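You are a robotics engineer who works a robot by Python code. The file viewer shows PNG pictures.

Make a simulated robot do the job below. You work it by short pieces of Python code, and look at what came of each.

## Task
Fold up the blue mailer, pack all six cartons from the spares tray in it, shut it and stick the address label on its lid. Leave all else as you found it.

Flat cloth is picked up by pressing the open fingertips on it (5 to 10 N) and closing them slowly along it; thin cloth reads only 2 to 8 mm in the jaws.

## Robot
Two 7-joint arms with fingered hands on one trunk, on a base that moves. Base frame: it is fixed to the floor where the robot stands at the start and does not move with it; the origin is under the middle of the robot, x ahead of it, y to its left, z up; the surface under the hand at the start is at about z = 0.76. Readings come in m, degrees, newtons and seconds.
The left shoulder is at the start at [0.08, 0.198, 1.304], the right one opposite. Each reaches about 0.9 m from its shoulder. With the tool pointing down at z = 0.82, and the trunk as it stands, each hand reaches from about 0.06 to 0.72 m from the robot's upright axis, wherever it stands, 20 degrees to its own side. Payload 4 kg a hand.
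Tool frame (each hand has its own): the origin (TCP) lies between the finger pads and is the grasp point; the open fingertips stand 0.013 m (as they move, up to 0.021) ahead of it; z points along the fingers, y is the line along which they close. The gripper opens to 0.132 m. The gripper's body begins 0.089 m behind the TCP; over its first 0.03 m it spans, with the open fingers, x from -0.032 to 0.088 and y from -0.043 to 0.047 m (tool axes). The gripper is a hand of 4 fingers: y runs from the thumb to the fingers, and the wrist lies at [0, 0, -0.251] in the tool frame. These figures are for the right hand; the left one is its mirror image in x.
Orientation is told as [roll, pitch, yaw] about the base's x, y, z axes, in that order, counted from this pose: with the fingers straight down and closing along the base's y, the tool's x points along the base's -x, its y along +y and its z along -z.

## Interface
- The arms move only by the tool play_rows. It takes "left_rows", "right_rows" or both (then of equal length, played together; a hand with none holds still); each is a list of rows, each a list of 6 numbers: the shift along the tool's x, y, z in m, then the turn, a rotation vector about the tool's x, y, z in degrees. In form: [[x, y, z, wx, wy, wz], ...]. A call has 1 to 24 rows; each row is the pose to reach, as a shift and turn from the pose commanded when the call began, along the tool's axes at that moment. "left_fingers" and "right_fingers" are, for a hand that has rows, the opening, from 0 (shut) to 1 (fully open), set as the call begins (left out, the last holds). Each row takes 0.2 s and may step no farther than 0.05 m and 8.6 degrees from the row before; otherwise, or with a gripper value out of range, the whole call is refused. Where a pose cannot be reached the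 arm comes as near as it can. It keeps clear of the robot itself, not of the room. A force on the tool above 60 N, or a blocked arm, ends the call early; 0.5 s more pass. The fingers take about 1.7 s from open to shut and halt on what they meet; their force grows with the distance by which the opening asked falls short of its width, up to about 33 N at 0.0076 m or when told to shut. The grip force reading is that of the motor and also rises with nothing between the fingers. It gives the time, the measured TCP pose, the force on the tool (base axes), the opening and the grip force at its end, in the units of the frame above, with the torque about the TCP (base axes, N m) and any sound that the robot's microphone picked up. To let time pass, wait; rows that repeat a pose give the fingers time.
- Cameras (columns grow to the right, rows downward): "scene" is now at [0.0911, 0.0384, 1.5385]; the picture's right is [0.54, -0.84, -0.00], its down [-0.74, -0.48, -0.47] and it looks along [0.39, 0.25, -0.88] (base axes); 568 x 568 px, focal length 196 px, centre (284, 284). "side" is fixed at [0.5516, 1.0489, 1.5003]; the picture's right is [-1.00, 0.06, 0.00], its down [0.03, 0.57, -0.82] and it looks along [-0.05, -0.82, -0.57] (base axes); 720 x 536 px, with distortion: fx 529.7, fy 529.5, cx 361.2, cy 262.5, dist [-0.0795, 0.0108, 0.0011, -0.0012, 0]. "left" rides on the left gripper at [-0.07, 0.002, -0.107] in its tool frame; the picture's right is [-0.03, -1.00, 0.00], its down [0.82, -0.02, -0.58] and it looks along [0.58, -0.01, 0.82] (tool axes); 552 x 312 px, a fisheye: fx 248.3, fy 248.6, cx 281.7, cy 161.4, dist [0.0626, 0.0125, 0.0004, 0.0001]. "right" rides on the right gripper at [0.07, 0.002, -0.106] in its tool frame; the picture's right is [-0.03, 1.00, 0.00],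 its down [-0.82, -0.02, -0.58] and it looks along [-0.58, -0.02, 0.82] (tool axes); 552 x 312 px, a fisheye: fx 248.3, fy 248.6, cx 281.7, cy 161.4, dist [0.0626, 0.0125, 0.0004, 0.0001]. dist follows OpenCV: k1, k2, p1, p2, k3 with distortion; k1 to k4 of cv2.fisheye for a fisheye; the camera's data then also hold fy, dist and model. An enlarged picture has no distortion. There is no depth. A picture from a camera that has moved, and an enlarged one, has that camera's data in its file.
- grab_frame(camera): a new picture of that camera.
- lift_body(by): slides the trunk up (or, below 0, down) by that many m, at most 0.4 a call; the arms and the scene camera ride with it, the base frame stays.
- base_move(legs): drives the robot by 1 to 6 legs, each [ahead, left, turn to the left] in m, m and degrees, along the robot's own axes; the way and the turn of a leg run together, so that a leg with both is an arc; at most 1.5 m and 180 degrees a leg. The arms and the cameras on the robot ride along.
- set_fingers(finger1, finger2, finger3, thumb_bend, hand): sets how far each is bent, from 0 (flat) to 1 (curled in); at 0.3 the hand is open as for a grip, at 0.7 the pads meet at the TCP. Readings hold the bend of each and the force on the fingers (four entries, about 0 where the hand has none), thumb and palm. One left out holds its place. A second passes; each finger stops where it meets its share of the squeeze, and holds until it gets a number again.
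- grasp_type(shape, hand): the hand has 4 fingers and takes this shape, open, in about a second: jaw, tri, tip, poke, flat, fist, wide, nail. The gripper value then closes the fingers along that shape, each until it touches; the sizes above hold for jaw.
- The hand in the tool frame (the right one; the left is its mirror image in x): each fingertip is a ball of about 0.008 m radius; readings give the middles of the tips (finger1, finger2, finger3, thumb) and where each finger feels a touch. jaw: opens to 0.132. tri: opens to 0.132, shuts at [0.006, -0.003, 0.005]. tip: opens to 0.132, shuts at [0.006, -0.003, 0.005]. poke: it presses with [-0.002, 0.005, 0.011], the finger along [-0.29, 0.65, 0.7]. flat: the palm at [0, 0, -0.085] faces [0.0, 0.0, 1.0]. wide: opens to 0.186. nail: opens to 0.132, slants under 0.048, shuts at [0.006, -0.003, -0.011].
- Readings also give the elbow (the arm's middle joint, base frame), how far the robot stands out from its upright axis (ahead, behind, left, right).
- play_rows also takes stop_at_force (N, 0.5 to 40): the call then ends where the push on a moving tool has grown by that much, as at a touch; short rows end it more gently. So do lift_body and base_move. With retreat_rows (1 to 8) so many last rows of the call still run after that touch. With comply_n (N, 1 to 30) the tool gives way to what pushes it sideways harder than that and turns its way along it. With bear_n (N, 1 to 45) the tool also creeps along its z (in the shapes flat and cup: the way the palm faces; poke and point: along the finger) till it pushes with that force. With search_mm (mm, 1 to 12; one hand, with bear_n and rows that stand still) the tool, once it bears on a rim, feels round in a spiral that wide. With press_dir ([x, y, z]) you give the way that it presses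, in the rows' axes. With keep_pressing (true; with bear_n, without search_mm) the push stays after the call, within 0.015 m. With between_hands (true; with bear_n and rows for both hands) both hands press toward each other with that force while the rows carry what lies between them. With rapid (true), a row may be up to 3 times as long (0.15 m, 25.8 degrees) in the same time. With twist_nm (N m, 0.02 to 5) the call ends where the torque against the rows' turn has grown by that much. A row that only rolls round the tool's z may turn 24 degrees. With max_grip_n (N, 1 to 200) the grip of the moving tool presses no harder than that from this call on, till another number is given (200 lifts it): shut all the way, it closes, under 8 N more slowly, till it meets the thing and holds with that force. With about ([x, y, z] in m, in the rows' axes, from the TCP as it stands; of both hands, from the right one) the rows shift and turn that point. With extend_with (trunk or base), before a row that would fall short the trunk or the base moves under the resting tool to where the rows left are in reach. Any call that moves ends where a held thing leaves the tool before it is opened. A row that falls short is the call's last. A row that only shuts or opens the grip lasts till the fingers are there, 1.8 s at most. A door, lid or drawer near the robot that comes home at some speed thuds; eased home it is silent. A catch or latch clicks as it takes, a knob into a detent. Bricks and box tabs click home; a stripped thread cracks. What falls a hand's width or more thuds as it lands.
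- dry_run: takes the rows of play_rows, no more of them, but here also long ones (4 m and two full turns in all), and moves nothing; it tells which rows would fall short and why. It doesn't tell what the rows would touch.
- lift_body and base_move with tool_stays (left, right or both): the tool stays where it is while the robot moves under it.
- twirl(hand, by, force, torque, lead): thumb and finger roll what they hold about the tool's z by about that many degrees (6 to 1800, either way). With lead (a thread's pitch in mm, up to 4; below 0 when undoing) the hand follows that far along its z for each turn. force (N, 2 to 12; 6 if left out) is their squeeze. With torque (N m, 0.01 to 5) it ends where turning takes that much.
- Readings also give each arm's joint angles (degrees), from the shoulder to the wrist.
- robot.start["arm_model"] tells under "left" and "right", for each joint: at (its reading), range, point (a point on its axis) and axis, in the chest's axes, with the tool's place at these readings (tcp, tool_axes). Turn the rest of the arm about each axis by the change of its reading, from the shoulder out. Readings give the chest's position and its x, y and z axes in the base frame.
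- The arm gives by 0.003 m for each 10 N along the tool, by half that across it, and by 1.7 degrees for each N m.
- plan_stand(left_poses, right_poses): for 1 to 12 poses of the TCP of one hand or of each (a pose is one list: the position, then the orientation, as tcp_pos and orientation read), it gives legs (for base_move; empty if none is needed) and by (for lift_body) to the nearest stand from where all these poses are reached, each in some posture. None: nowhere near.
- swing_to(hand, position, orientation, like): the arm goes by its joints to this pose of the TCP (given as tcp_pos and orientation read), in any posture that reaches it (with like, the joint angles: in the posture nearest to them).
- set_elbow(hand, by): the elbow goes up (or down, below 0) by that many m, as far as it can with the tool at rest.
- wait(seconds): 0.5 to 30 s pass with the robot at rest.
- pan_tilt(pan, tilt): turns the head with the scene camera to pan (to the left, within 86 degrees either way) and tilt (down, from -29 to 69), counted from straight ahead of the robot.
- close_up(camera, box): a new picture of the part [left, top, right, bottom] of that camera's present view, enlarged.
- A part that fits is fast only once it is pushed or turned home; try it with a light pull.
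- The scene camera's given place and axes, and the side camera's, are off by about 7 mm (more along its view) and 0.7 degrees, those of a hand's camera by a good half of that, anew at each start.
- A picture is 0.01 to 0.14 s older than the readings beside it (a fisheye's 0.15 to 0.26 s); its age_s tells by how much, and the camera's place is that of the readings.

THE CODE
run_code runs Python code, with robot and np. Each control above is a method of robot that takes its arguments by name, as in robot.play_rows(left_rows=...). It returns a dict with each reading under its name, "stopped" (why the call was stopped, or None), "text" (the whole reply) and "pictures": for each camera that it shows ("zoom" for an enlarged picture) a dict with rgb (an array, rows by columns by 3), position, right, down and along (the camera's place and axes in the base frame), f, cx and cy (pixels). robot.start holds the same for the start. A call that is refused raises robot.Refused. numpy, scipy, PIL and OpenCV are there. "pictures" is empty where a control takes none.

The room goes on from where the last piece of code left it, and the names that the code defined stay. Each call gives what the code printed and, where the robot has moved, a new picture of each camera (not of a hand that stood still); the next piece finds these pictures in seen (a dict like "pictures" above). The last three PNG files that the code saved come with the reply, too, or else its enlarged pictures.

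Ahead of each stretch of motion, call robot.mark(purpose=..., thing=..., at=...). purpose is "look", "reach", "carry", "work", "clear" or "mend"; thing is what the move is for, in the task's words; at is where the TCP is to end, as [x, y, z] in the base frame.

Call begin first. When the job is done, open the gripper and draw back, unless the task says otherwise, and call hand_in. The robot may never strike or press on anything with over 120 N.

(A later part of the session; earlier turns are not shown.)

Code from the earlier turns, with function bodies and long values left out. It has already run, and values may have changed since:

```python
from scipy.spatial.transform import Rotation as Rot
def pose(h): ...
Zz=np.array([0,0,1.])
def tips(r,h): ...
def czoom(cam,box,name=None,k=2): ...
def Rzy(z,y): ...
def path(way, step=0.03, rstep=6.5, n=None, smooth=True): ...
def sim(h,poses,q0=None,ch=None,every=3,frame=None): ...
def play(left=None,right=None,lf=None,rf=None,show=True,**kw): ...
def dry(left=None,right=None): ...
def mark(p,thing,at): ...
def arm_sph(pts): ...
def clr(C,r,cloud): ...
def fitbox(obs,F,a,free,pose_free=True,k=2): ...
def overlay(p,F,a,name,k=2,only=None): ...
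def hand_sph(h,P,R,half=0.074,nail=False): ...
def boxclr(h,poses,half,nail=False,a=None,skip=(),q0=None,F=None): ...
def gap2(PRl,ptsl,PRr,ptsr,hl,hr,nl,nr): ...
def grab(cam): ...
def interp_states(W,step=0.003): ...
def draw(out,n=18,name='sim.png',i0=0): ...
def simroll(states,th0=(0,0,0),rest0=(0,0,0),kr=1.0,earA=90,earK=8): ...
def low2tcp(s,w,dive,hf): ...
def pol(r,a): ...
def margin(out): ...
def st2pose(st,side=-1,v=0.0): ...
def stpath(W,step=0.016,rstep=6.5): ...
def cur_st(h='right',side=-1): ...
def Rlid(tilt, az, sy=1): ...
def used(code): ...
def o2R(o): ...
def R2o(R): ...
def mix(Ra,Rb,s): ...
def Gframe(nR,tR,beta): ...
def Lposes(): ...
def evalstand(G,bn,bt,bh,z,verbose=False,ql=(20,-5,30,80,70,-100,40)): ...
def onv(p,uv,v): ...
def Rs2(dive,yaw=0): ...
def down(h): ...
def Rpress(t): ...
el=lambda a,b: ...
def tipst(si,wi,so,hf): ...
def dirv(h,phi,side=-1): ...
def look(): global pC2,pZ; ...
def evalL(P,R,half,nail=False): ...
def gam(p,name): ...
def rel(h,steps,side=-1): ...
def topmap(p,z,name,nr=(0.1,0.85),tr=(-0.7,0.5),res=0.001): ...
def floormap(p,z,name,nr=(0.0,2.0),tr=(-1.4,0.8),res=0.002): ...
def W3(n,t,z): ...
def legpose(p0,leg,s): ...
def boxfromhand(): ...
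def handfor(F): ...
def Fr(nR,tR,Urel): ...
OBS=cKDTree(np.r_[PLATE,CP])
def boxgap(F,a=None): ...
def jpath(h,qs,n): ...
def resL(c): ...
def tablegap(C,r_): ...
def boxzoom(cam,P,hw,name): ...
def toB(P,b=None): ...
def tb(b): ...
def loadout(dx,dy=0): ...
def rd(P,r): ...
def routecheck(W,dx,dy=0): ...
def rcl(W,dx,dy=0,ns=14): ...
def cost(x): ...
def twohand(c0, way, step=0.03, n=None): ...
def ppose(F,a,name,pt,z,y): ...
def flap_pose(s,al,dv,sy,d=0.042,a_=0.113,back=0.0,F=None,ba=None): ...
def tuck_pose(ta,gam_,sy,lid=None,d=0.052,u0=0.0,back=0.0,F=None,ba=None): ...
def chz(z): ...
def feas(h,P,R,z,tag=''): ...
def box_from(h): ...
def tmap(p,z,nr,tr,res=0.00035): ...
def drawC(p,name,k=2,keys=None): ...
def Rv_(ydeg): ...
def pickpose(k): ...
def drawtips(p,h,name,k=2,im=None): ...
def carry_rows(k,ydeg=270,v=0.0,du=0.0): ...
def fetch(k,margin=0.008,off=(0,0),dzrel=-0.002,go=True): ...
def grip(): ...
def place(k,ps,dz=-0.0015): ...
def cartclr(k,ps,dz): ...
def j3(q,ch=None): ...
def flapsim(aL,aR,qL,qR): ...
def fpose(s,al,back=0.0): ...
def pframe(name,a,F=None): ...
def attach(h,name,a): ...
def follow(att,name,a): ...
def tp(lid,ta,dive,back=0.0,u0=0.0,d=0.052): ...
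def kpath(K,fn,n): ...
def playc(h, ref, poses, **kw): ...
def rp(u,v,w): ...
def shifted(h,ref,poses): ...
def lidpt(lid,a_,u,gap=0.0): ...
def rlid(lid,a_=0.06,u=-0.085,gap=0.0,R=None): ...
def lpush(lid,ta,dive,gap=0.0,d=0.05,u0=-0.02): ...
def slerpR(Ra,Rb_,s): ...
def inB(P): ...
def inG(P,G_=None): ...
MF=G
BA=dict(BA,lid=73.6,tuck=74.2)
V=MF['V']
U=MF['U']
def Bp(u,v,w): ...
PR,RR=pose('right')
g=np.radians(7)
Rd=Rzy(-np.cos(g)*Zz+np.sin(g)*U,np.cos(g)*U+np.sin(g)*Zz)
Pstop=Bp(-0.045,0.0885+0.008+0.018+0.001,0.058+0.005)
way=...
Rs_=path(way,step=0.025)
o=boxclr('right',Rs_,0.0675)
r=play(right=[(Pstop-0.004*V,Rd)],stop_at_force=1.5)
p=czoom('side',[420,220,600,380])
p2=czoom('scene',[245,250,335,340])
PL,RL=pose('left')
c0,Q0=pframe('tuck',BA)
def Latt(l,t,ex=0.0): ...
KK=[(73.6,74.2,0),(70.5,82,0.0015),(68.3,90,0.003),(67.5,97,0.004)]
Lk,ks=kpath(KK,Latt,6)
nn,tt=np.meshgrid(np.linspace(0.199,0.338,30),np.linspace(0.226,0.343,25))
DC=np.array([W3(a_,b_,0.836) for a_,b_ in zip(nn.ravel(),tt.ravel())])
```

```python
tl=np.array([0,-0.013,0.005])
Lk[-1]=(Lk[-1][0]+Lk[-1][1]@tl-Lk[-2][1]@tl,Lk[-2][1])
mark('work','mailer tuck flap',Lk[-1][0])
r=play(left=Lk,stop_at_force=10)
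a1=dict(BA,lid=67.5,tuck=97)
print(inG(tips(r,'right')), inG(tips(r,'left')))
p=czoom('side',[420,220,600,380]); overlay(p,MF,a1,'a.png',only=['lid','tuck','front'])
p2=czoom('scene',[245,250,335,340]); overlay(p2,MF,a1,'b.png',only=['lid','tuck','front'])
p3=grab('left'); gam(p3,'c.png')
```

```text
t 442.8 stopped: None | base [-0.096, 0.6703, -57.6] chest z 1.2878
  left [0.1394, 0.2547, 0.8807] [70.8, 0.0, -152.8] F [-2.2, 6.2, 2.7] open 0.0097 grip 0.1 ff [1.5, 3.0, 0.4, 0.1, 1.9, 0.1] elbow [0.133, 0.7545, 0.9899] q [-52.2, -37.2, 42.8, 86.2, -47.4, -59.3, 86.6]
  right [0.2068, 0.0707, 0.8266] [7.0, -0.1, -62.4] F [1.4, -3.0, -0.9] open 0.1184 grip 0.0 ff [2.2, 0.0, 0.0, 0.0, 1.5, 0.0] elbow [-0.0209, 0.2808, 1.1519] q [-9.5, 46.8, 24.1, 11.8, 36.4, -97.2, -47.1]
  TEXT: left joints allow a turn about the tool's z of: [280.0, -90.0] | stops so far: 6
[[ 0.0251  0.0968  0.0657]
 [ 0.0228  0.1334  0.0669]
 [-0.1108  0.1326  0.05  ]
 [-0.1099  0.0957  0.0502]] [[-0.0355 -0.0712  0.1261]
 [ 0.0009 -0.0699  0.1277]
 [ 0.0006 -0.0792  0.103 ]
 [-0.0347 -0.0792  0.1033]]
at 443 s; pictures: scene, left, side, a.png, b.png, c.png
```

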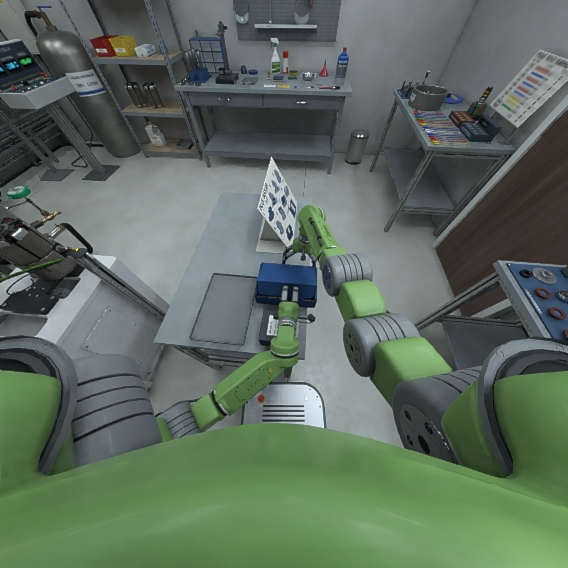

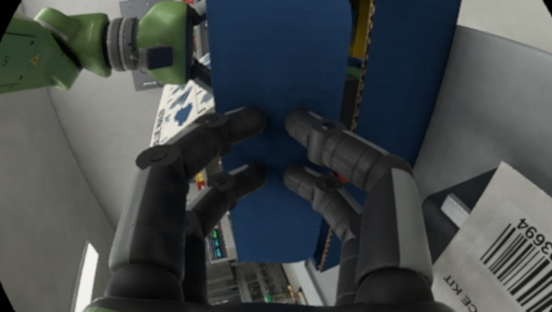

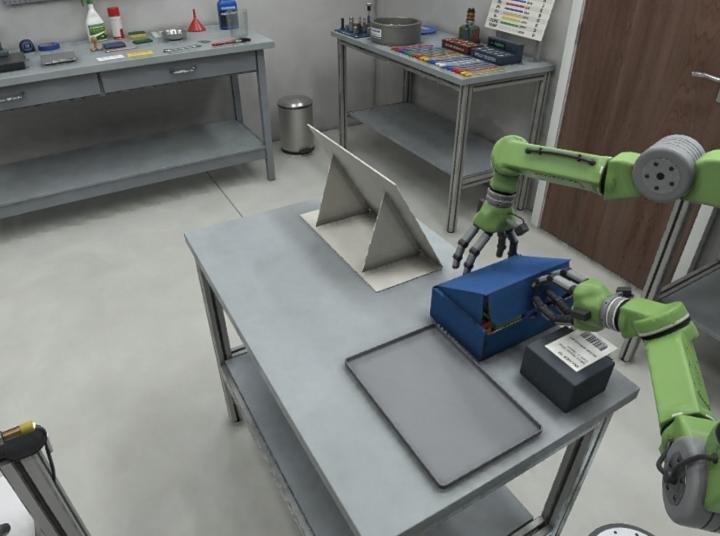

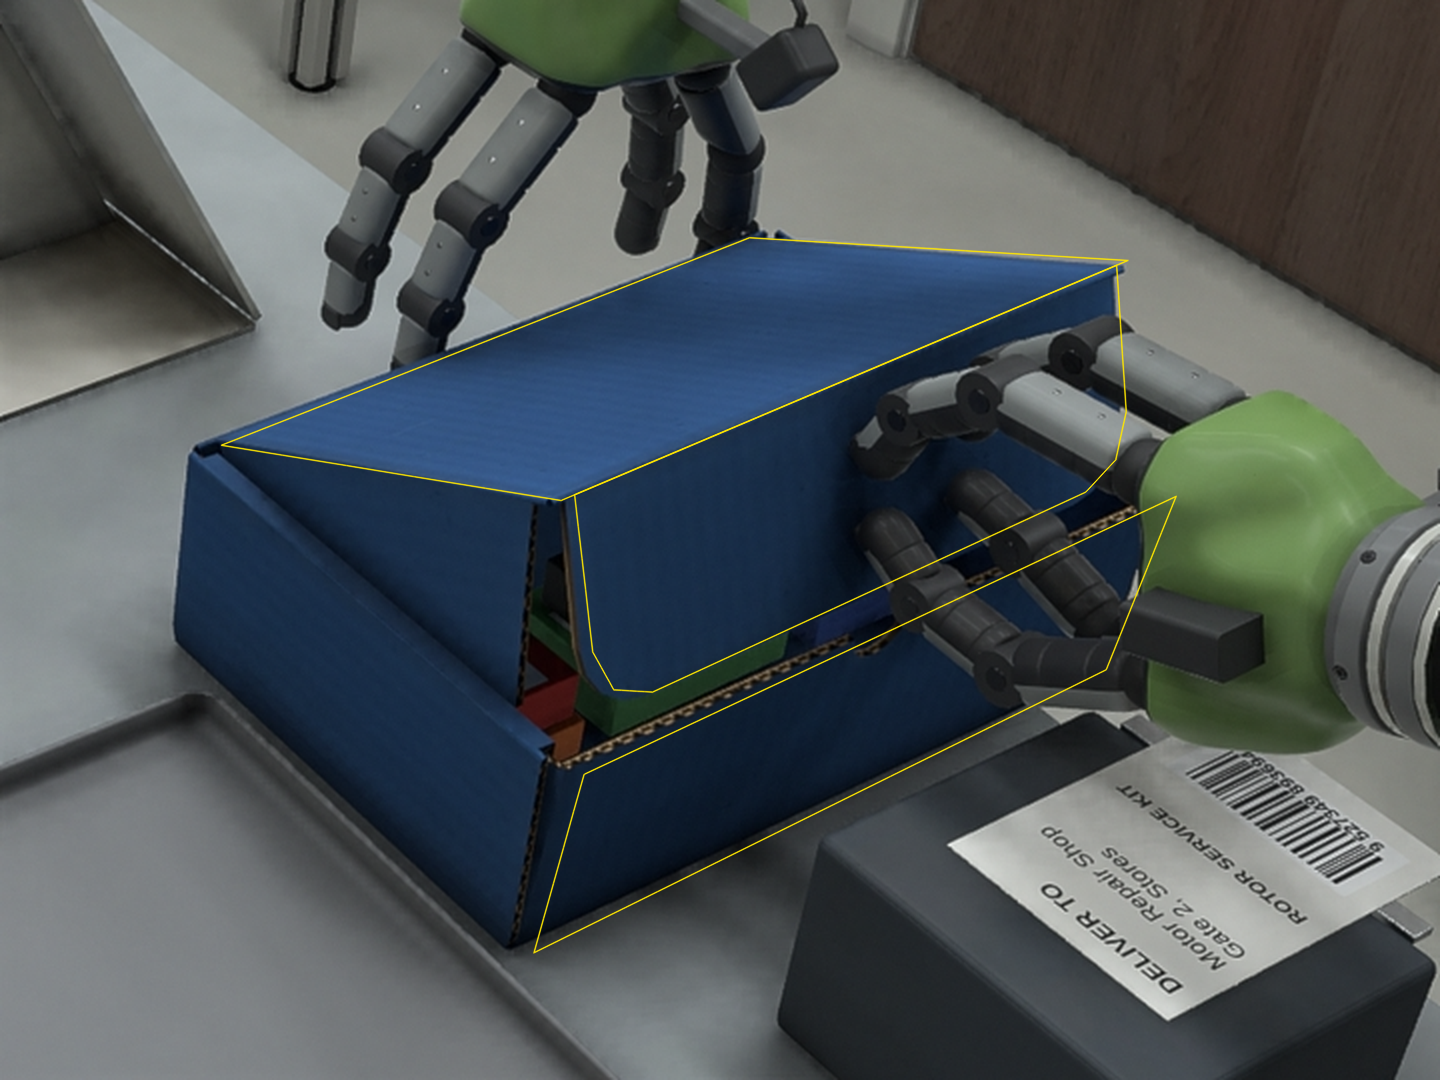

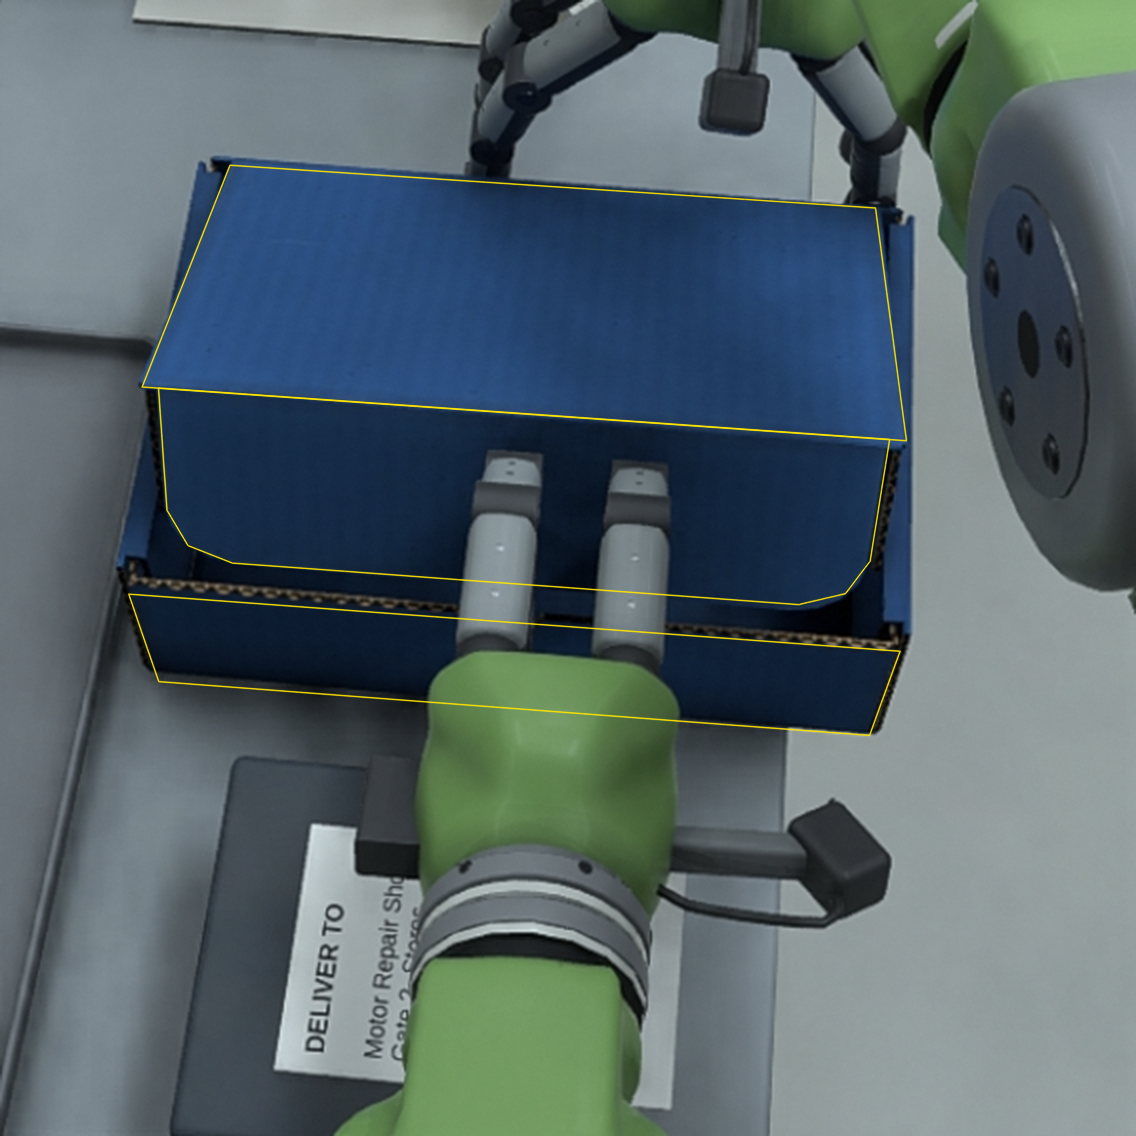

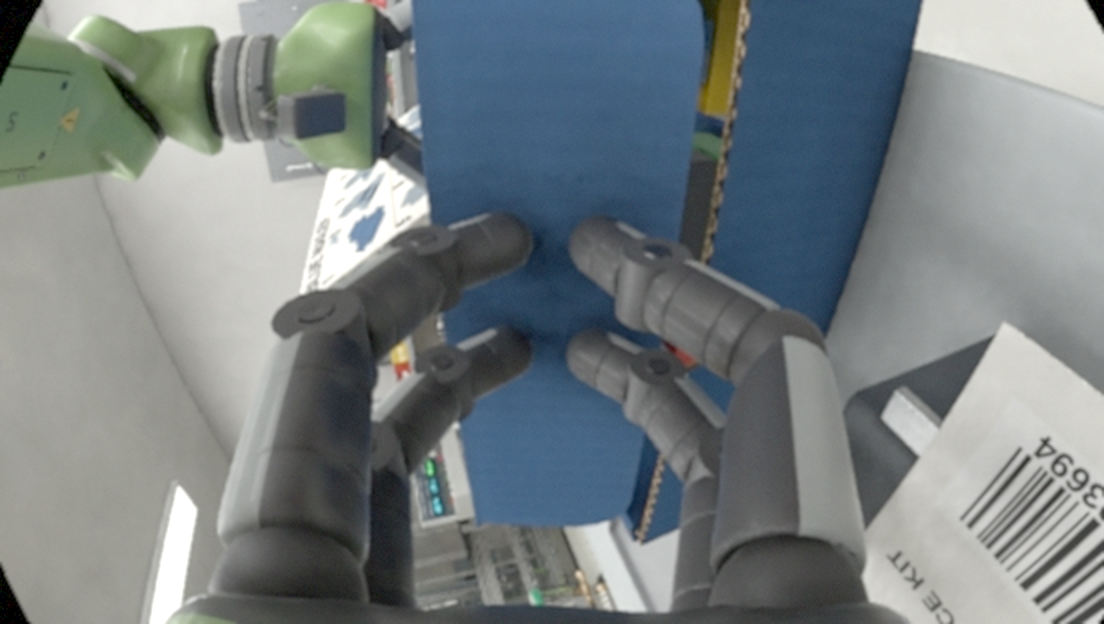

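```python
obs=[(p,(513,946),'AL',(0.125,-0.083),-0.0028),(p,(176,638),'AL',(0.125,0.083),-0.0028),
(p,(550,501),'lid',(0.115,0.317),-0.0028),(p,(1124,267),'lid',(-0.115,0.317),-0.0028),
(p2,(145,385),'lid',(0.115,0.317),-0.0028),(p2,(906,440),'lid',(-0.115,0.317),-0.0028),
(p2,(149,670),'AL',(0.125,-0.083),-0.0028),(p2,(877,733),'AR',(-0.125,-0.083),-0.0028),
(p,(645,696),'tuck',(0.09,0.385),-0.0028),(p2,(232,563),'tuck',(0.09,0.385),-0.0028),(p2,(800,606),'tuck',(-0.09,0.385),-0.0028)]
G,b=fitbox(obs,MF,a1,['lid','tuck'])
print(inG(G['c']))
MF=G; BF=G; BA=b; V=MF['V'];U=MF['U']
c,Q=pframe('tuck',b); print('tuck tip',inG(c+Q@np.array([0,0.385,-0.0028])))
PL,RL=pose('left'); c0,Q0=pframe('tuck',BA); tu=np.array([0,0.013,0.005]); cu=PL+RL@tu
def Lup(l,t,dv):
    c,Q=pframe('tuck',dict(BA,lid=l,tuck=t)); R=Rot.from_rotvec(RL[:,0]*0).as_matrix(); g=np.radians(dv)
    hz=RL[:,2].copy(); hz[2]=0; hz/=np.linalg.norm(hz); R=Rzy(np.cos(g)*hz-np.sin(g)*Zz,np.sin(g)*hz+np.cos(g)*Zz)
    return (c+Q@Q0.T@(cu-c0)-R@tu,R)
KK=[(BA['lid'],BA['tuck'],19.2),(71.5,BA['tuck'],23),(74.5,BA['tuck']-1,27)]
Lk,ks=kpath(KK,Lup,4)
for k,l in zip(ks,Lk):
    c,Q=pframe('tuck',dict(BA,lid=k[0],tuck=k[1])); print(np.round(k,1), inG(l[0]), 'tip',inG(c+Q@np.array([0,0.317+0.068,-0.0028])), 'disp %.3f'%clr(*hand_sph('left',*l,0.013),DC))
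o=boxclr('left',Lk,0.013,a=dict(BA,lid=74.5),skip=('tuck',))
```

```text
centre(M0) [ 0.3793 -0.3855] hdg 27.3 {'lid': np.float64(69.2), 'tuck': np.float64(96.2)} res mm [1.2 0.8 0.2 0.9 1.  0.5 0.4 0.6 0.7 0.7 1.3]
[[-0.0007  0.004   0.    ]]
tuck tip [[-0.     -0.0808  0.0785]]
[70.3 96.2 21.2] [[-0.0178 -0.0845  0.1143]] tip [[-0.     -0.0809  0.0752]] disp 0.012
[71.6 96.2 23.1] [[-0.0178 -0.0859  0.1111]] tip [[ 0.     -0.0809  0.0715]] disp 0.010
[73.  95.8 25. ] [[-0.0178 -0.0874  0.1075]] tip [[-0.     -0.0812  0.0675]] disp 0.007
[74.5 95.2 27. ] [[-0.0178 -0.089   0.1036]] tip [[-0.     -0.0817  0.0632]] disp 0.005
lid4 lid7 lid10 front8 | q [-50 -38  47  85 -35 -63  79] err 0.000
at 443 s; pictures: none, as the robot has not moved
```

```python
KK=[(BA['lid'],BA['tuck'],19.2),(71.5,BA['tuck'],25),(74.3,BA['tuck']-1,30)]
Lk,ks=kpath(KK,Lup,4)
print([round(clr(*hand_sph('left',*l,0.013),DC),3) for l in Lk])
mark('work','mailer tuck flap',Lk[-1][0])
r=play(left=Lk,stop_at_force=7)
a1=dict(BA,lid=74.3,tuck=95.2)
print(inG(tips(r,'right')), inG(tips(r,'left')))
p=czoom('side',[420,220,600,380]); gam(p,'a.png')
p2=czoom('scene',[245,250,335,340]); overlay(p2,MF,a1,'b.png',only=['lid','tuck'])
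```

```text
[np.float64(0.013), np.float64(0.012), np.float64(0.01), np.float64(0.009)]
t 444.1 stopped: None | base [-0.096, 0.6703, -57.6] chest z 1.2878
  left [0.1354, 0.2625, 0.869] [60.3, -0.1, -152.9] F [-2.7, 5.1, 2.7] open 0.0096 grip 0.0 ff [5.0, 1.0, 0.1, 0.0, 0.0, 0.1] elbow [0.1282, 0.7511, 0.9973] q [-50.1, -39.3, 49.0, 86.2, -30.1, -65.3, 75.7]
  right [0.2064, 0.0694, 0.8283] [6.9, -0.1, -62.4] F [1.1, -3.7, -0.2] open 0.1207 grip 0.1 ff [2.3, 0.1, 0.1, 0.0, 1.3, 0.1] elbow [-0.0209, 0.2808, 1.1519] q [-9.5, 46.8, 24.2, 11.8, 36.4, -97.3, -47.0]
  TEXT: left joints allow a turn about the tool's z of: [260.0, -100.0] | stops so far: 6
[[ 0.0249  0.0944  0.067 ]
 [ 0.0238  0.1301  0.0685]
 [-0.1098  0.1306  0.0518]
 [-0.1102  0.095   0.0496]] [[-0.0359 -0.0808  0.1146]
 [ 0.0008 -0.0809  0.1141]
 [ 0.0004 -0.0946  0.0915]
 [-0.0364 -0.0937  0.0914]]
at 444 s; pictures: scene, left, side, a.png, b.png
```

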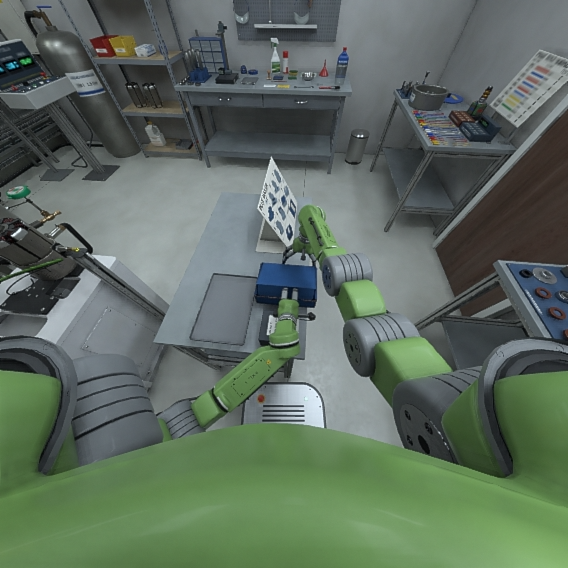

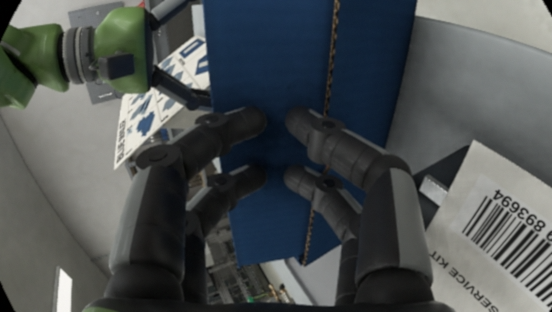

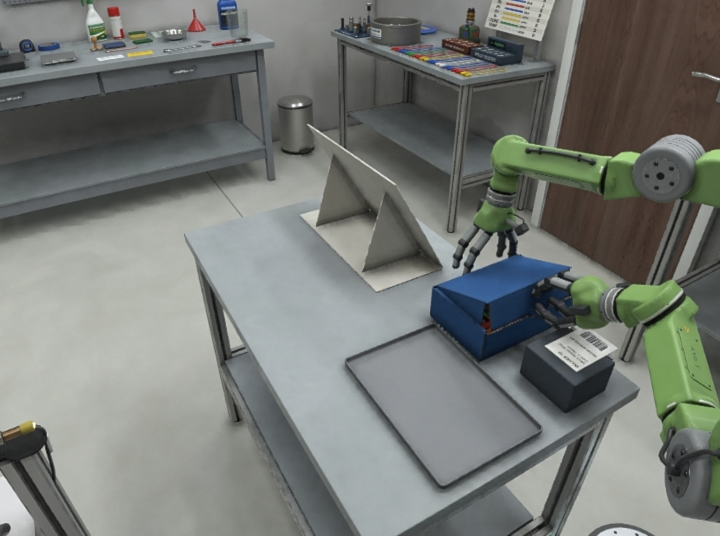

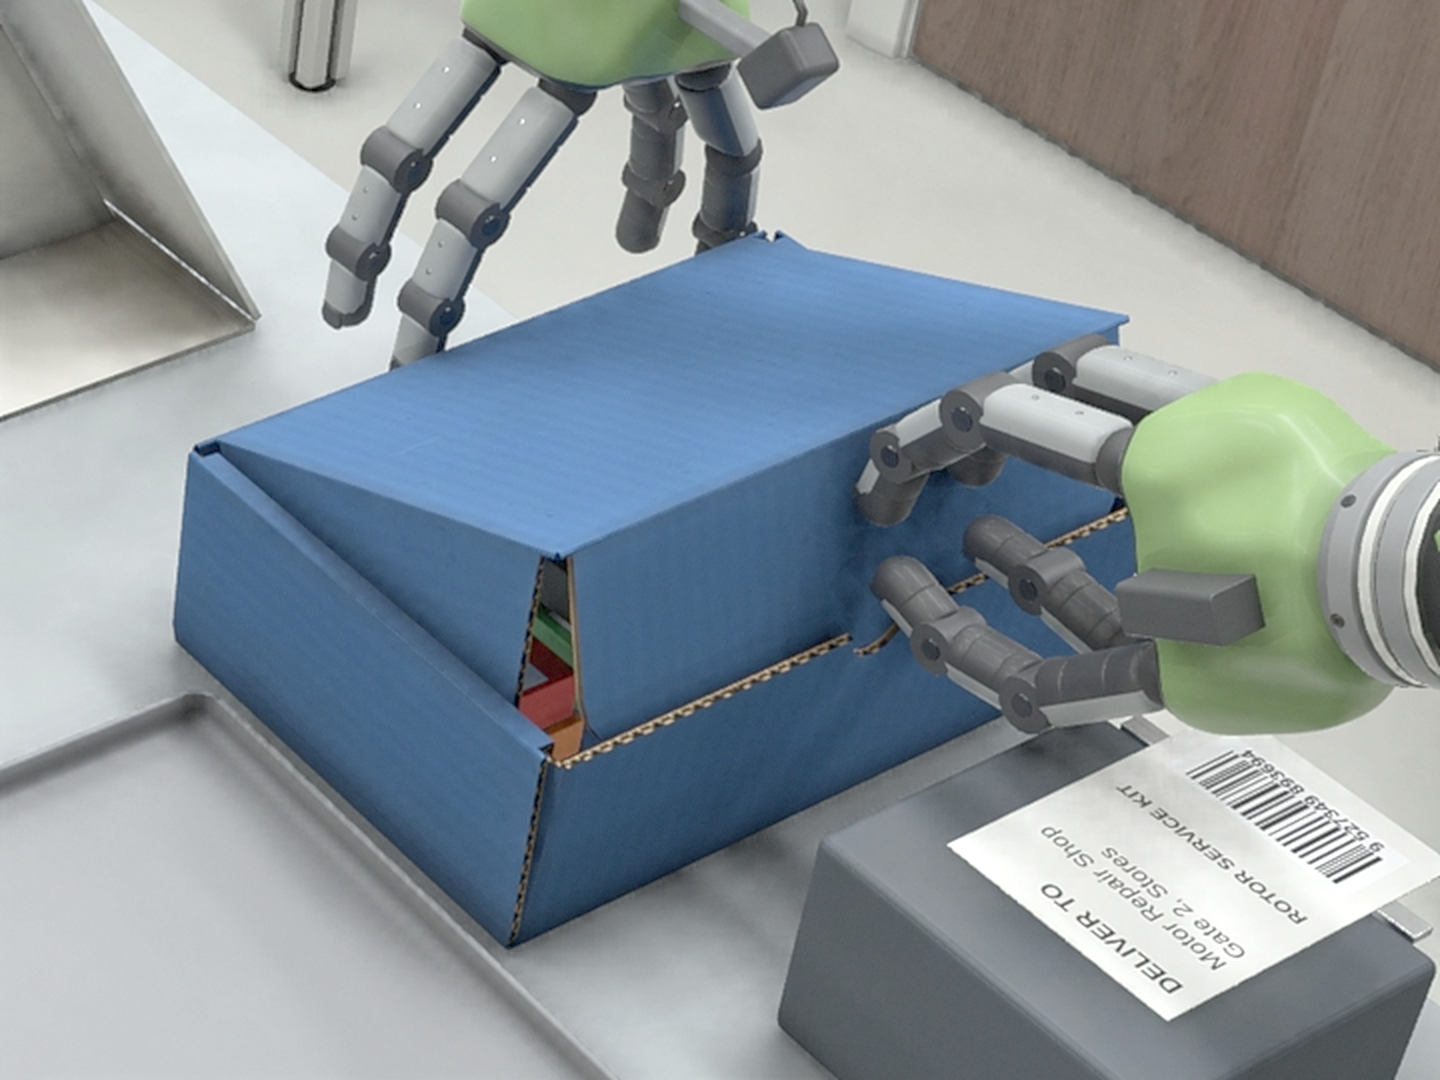

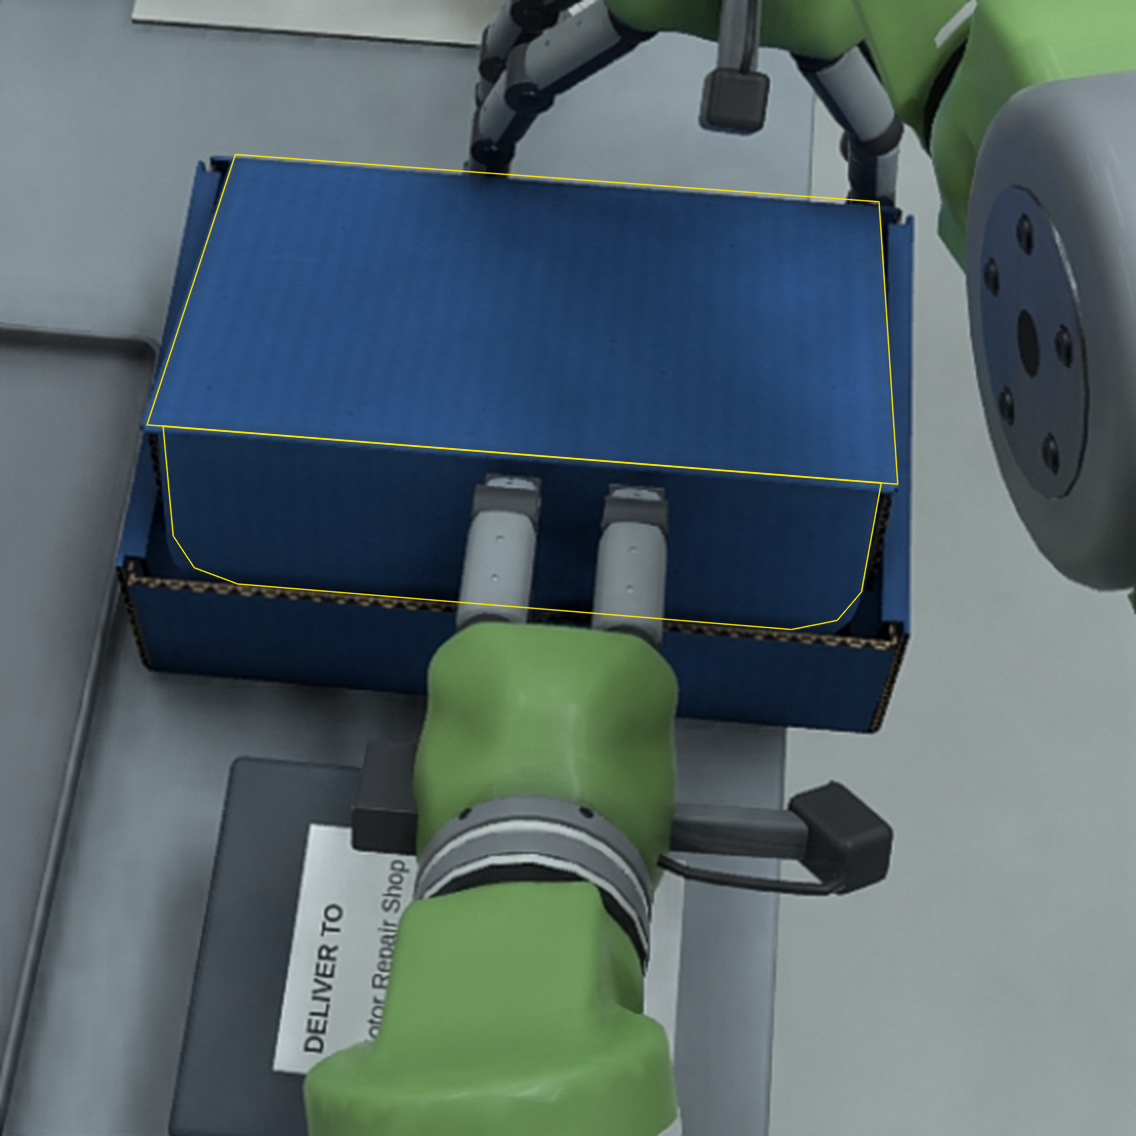

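```python
BA=dict(BA,lid=75.0,tuck=94.5)
PR,RR=pose('right'); PL,RL=pose('left')
g=np.radians(9); Rd=Rzy(-np.cos(g)*Zz+np.sin(g)*U,np.cos(g)*U+np.sin(g)*Zz)
def rl(l,gap=0.0,a_=0.10): 
    P,R=rlid(l,a_,-0.02,gap,Rd); return (P+0.002*V,R)
way=[(PR,RR),(PR+0.010*V+0.014*Zz,RR),(PR+0.004*V+0.046*Zz-0.022*U,RR),(rl(75,0.014,0.065)[0],Rd),rl(75,0.008),]
Rs_=path(way,step=0.022)+[rl(75,0.001)]
print(inG([x[0] for x in Rs_]))
Gs=dict(MF,c=MF['c']+0.003*V)
o=boxclr('right',Rs_,0.068,F=Gs)
ol=sim('left',[(PL,RL)],every=0)
print([round(gap2((PL,RL),ol[0][2],x,y[2],0.013,0.068,False,False),3) for x,y in zip(Rs_,o)])
Rp=[rl(l) for l in (78,82,86,90,93,94.5)]
o2=boxclr('right',Rp,0.068,F=Gs,a=dict(BA,lid=94.5),skip=('lid',),q0=o[-1][0])
print([round(gap2((PL,RL),ol[0][2],x,y[2],0.013,0.068,False,False),3) for x,y in zip(Rp,o2)])
```

```text
[[-0.0435  0.1227  0.081 ]
 [-0.0537  0.1211  0.1013]
 [-0.0667  0.1153  0.1109]
 [-0.076   0.1014  0.1113]
 [-0.0827  0.08    0.1115]
 [-0.0869  0.0579  0.1119]
 [-0.0885  0.0387  0.1138]
 [-0.0875  0.019   0.118 ]
 [-0.0875  0.0166  0.1114]]
back6 back11 back19 BR20 lid22 lid16 lid11 lid9 lid2 | q [  -6    4   77   15   47 -115  -39] err 0.000
[np.float64(0.125), np.float64(0.12), np.float64(0.117), np.float64(0.114), np.float64(0.115), np.float64(0.104), np.float64(0.087), np.float64(0.068), np.float64(0.065)]
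BR24 BR22 AR20 BR20 BR20 BR20 | q [  -7    1   74   18   45 -111  -42] err 0.000
[np.float64(0.062), np.float64(0.059), np.float64(0.057), np.float64(0.055), np.float64(0.054), np.float64(0.053)]
at 444 s; pictures: none, as the robot has not moved
```

```python
mark('reach','mailer lid',Rs_[-1][0])
r=play(right=Rs_)
print(inG(tips(r,'right')), inG(tips(r,'left')))
p=czoom('side',[420,220,600,380]); gam(p,'a.png')
```

```text
t 446.3 stopped: None | base [-0.096, 0.6703, -57.6] chest z 1.2878
  left [0.1365, 0.2605, 0.8676] [60.0, 0.0, -152.9] F [-0.3, -0.6, -0.4] open 0.0092 grip 0.1 ff [0.0, 0.0, 0.1, 0.0, 0.1, 0.0] elbow [0.1306, 0.75, 0.9992] q [-49.8, -39.0, 49.0, 85.9, -29.7, -65.2, 75.3]
  right [0.1213, 0.133, 0.8743] [8.9, 0.1, -62.4] F [0.6, 0.2, -0.3] open 0.1187 grip 0.0 ff [0.2, 0.0, 0.1, 0.0, 0.0, 0.0] elbow [-0.1041, 0.3579, 1.1257] q [-6.0, 2.6, 77.0, 16.9, 47.7, -116.4, -39.4]
  TEXT: right joints allow a turn about the tool's z of: [210.0, -150.0] | stops so far: 6
[[-0.0219 -0.0012  0.1172]
 [-0.0228  0.0346  0.1168]
 [-0.1558  0.0351  0.0954]
 [-0.1563 -0.0014  0.0954]] [[-0.0359 -0.0778  0.1136]
 [ 0.0008 -0.077   0.1135]
 [ 0.0005 -0.0924  0.0902]
 [-0.0363 -0.0915  0.09  ]]
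at 446 s; pictures: scene, right, side, a.png
```

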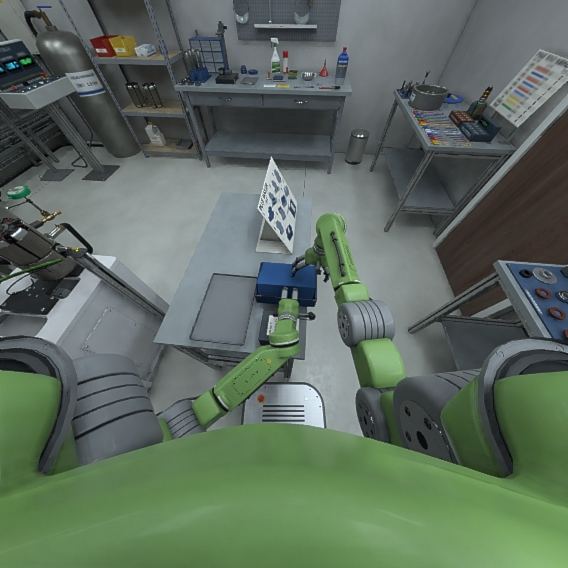

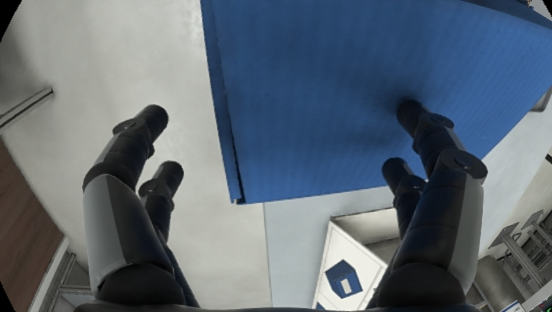

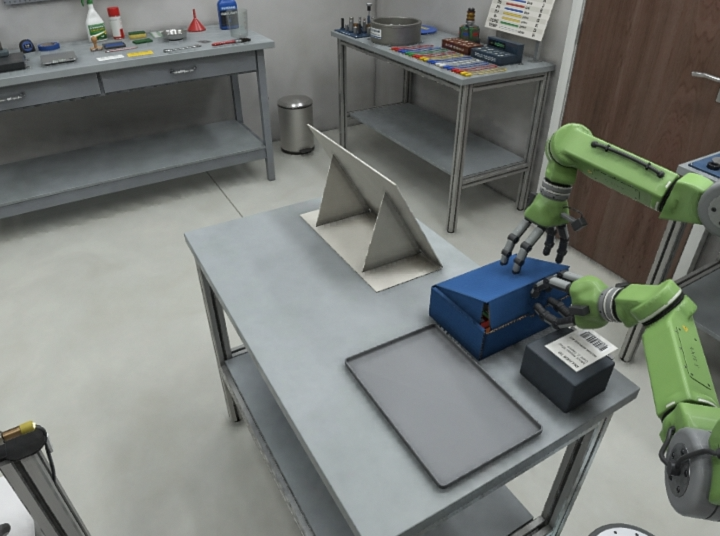

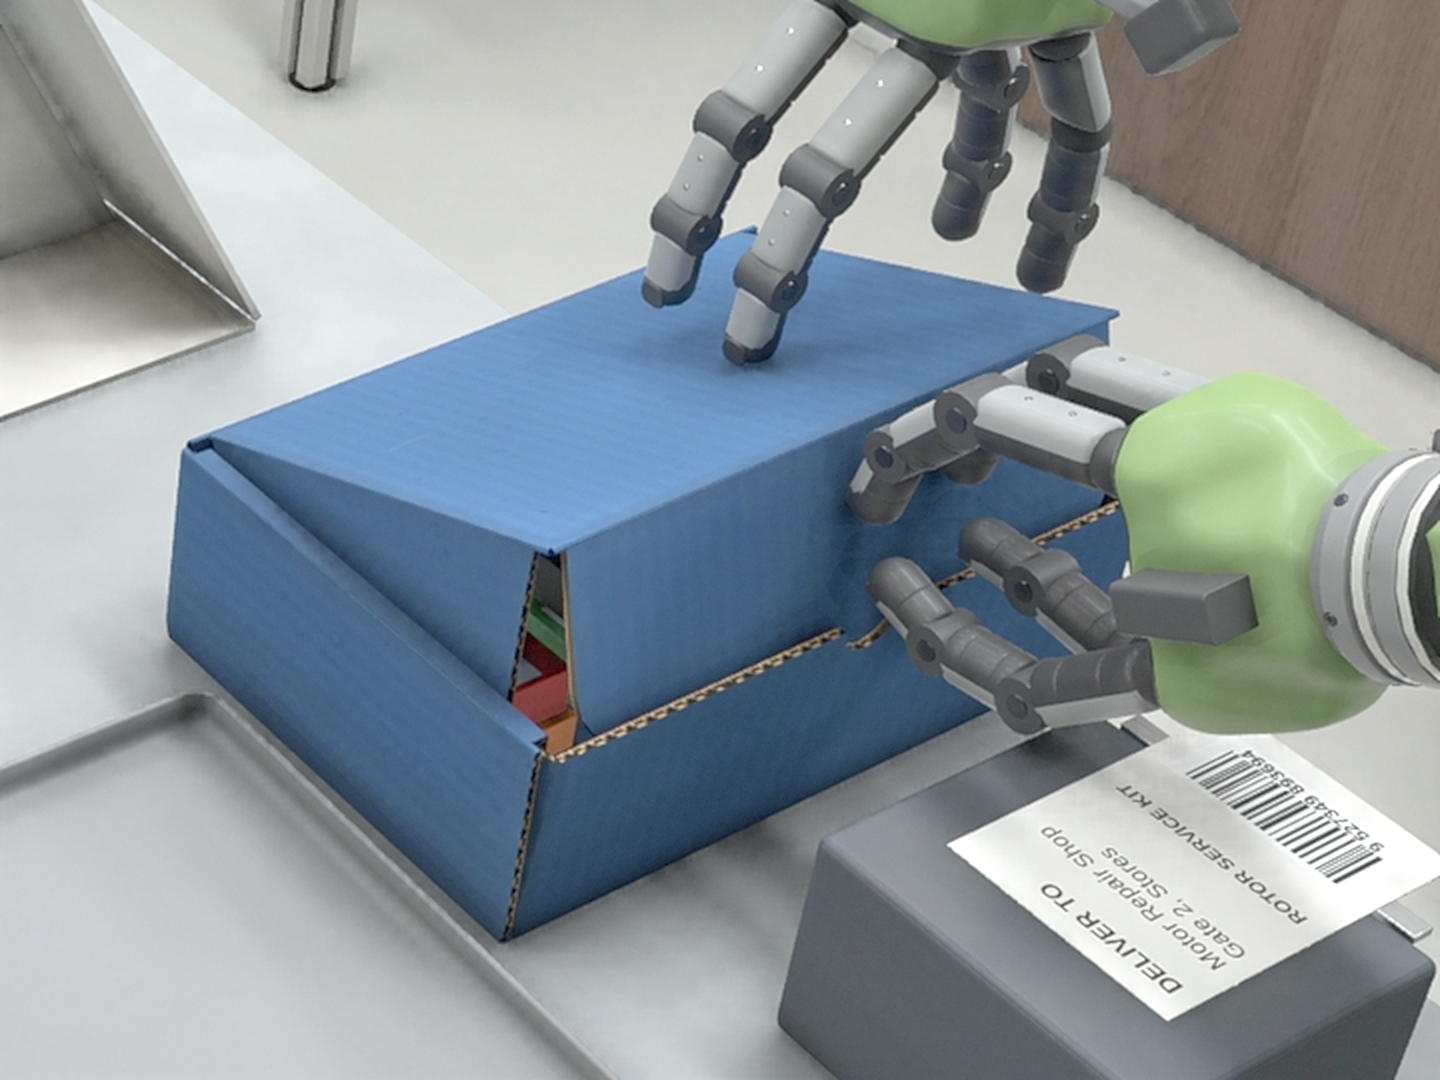

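```python
MF=dict(MF,c=MF['c']+0.0045*V); BF=MF
PL,RL=pose('left')
Rp=[rlid(l,0.102,-0.021,0.0,Rd) for l in (76,79,83,87,90.5,93,95,97)]
Lr=path([(PL,RL),(PL-0.022*V+0.012*Zz,RL),(PL-0.035*V+0.045*Zz+0.02*U,RL)],n=5)
print([round(clr(*hand_sph('left',*l,0.013),DC),3) for l in Lr])
mark('work','mailer lid',Rp[-1][0])
r=play(left=Lr,right=Rp,stop_at_force=12)
print(inG(tips(r,'right')))
p=czoom('side',[420,220,600,380]); gam(p,'a.png')
p2=czoom('scene',[245,250,335,340]); gam(p2,'b.png')
```

```text
[np.float64(0.014), np.float64(0.021), np.float64(0.03), np.float64(0.04), np.float64(0.053)]
t 449.9 stopped: None | base [-0.096, 0.6703, -57.6] chest z 1.2883
  left [0.1398, 0.301, 0.9139] [60.0, 0.0, -152.9] F [0.1, 0.1, 0.2] open 0.0092 grip 0.1 ff [0.0, 0.0, 0.1, 0.0, 0.0, 0.1] elbow [0.1424, 0.7838, 1.0113] q [-52.3, -49.3, 53.5, 97.5, -26.2, -72.2, 74.6]
  right [0.1186, 0.1428, 0.8374] [9.5, -0.2, -63.1] F [0.3, 0.1, 2.5] open 0.119 grip 0.0 ff [1.5, 1.0, 0.0, 0.0, 0.0, 0.0] elbow [-0.1119, 0.364, 1.1051] q [-6.2, -0.5, 74.0, 19.4, 45.2, -110.6, -42.2]
  TEXT: left joints allow a turn about the tool's z of: [250.0, -100.0] | right joints allow a turn about the tool's z of: [220.0, -140.0] | stops so far: 6
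[[-0.0203 -0.0154  0.0804]
 [-0.0201  0.0207  0.0807]
 [-0.1538  0.0199  0.0579]
 [-0.1539 -0.0166  0.0577]]
at 450 s; pictures: scene, right, left, side, a.png, b.png
```

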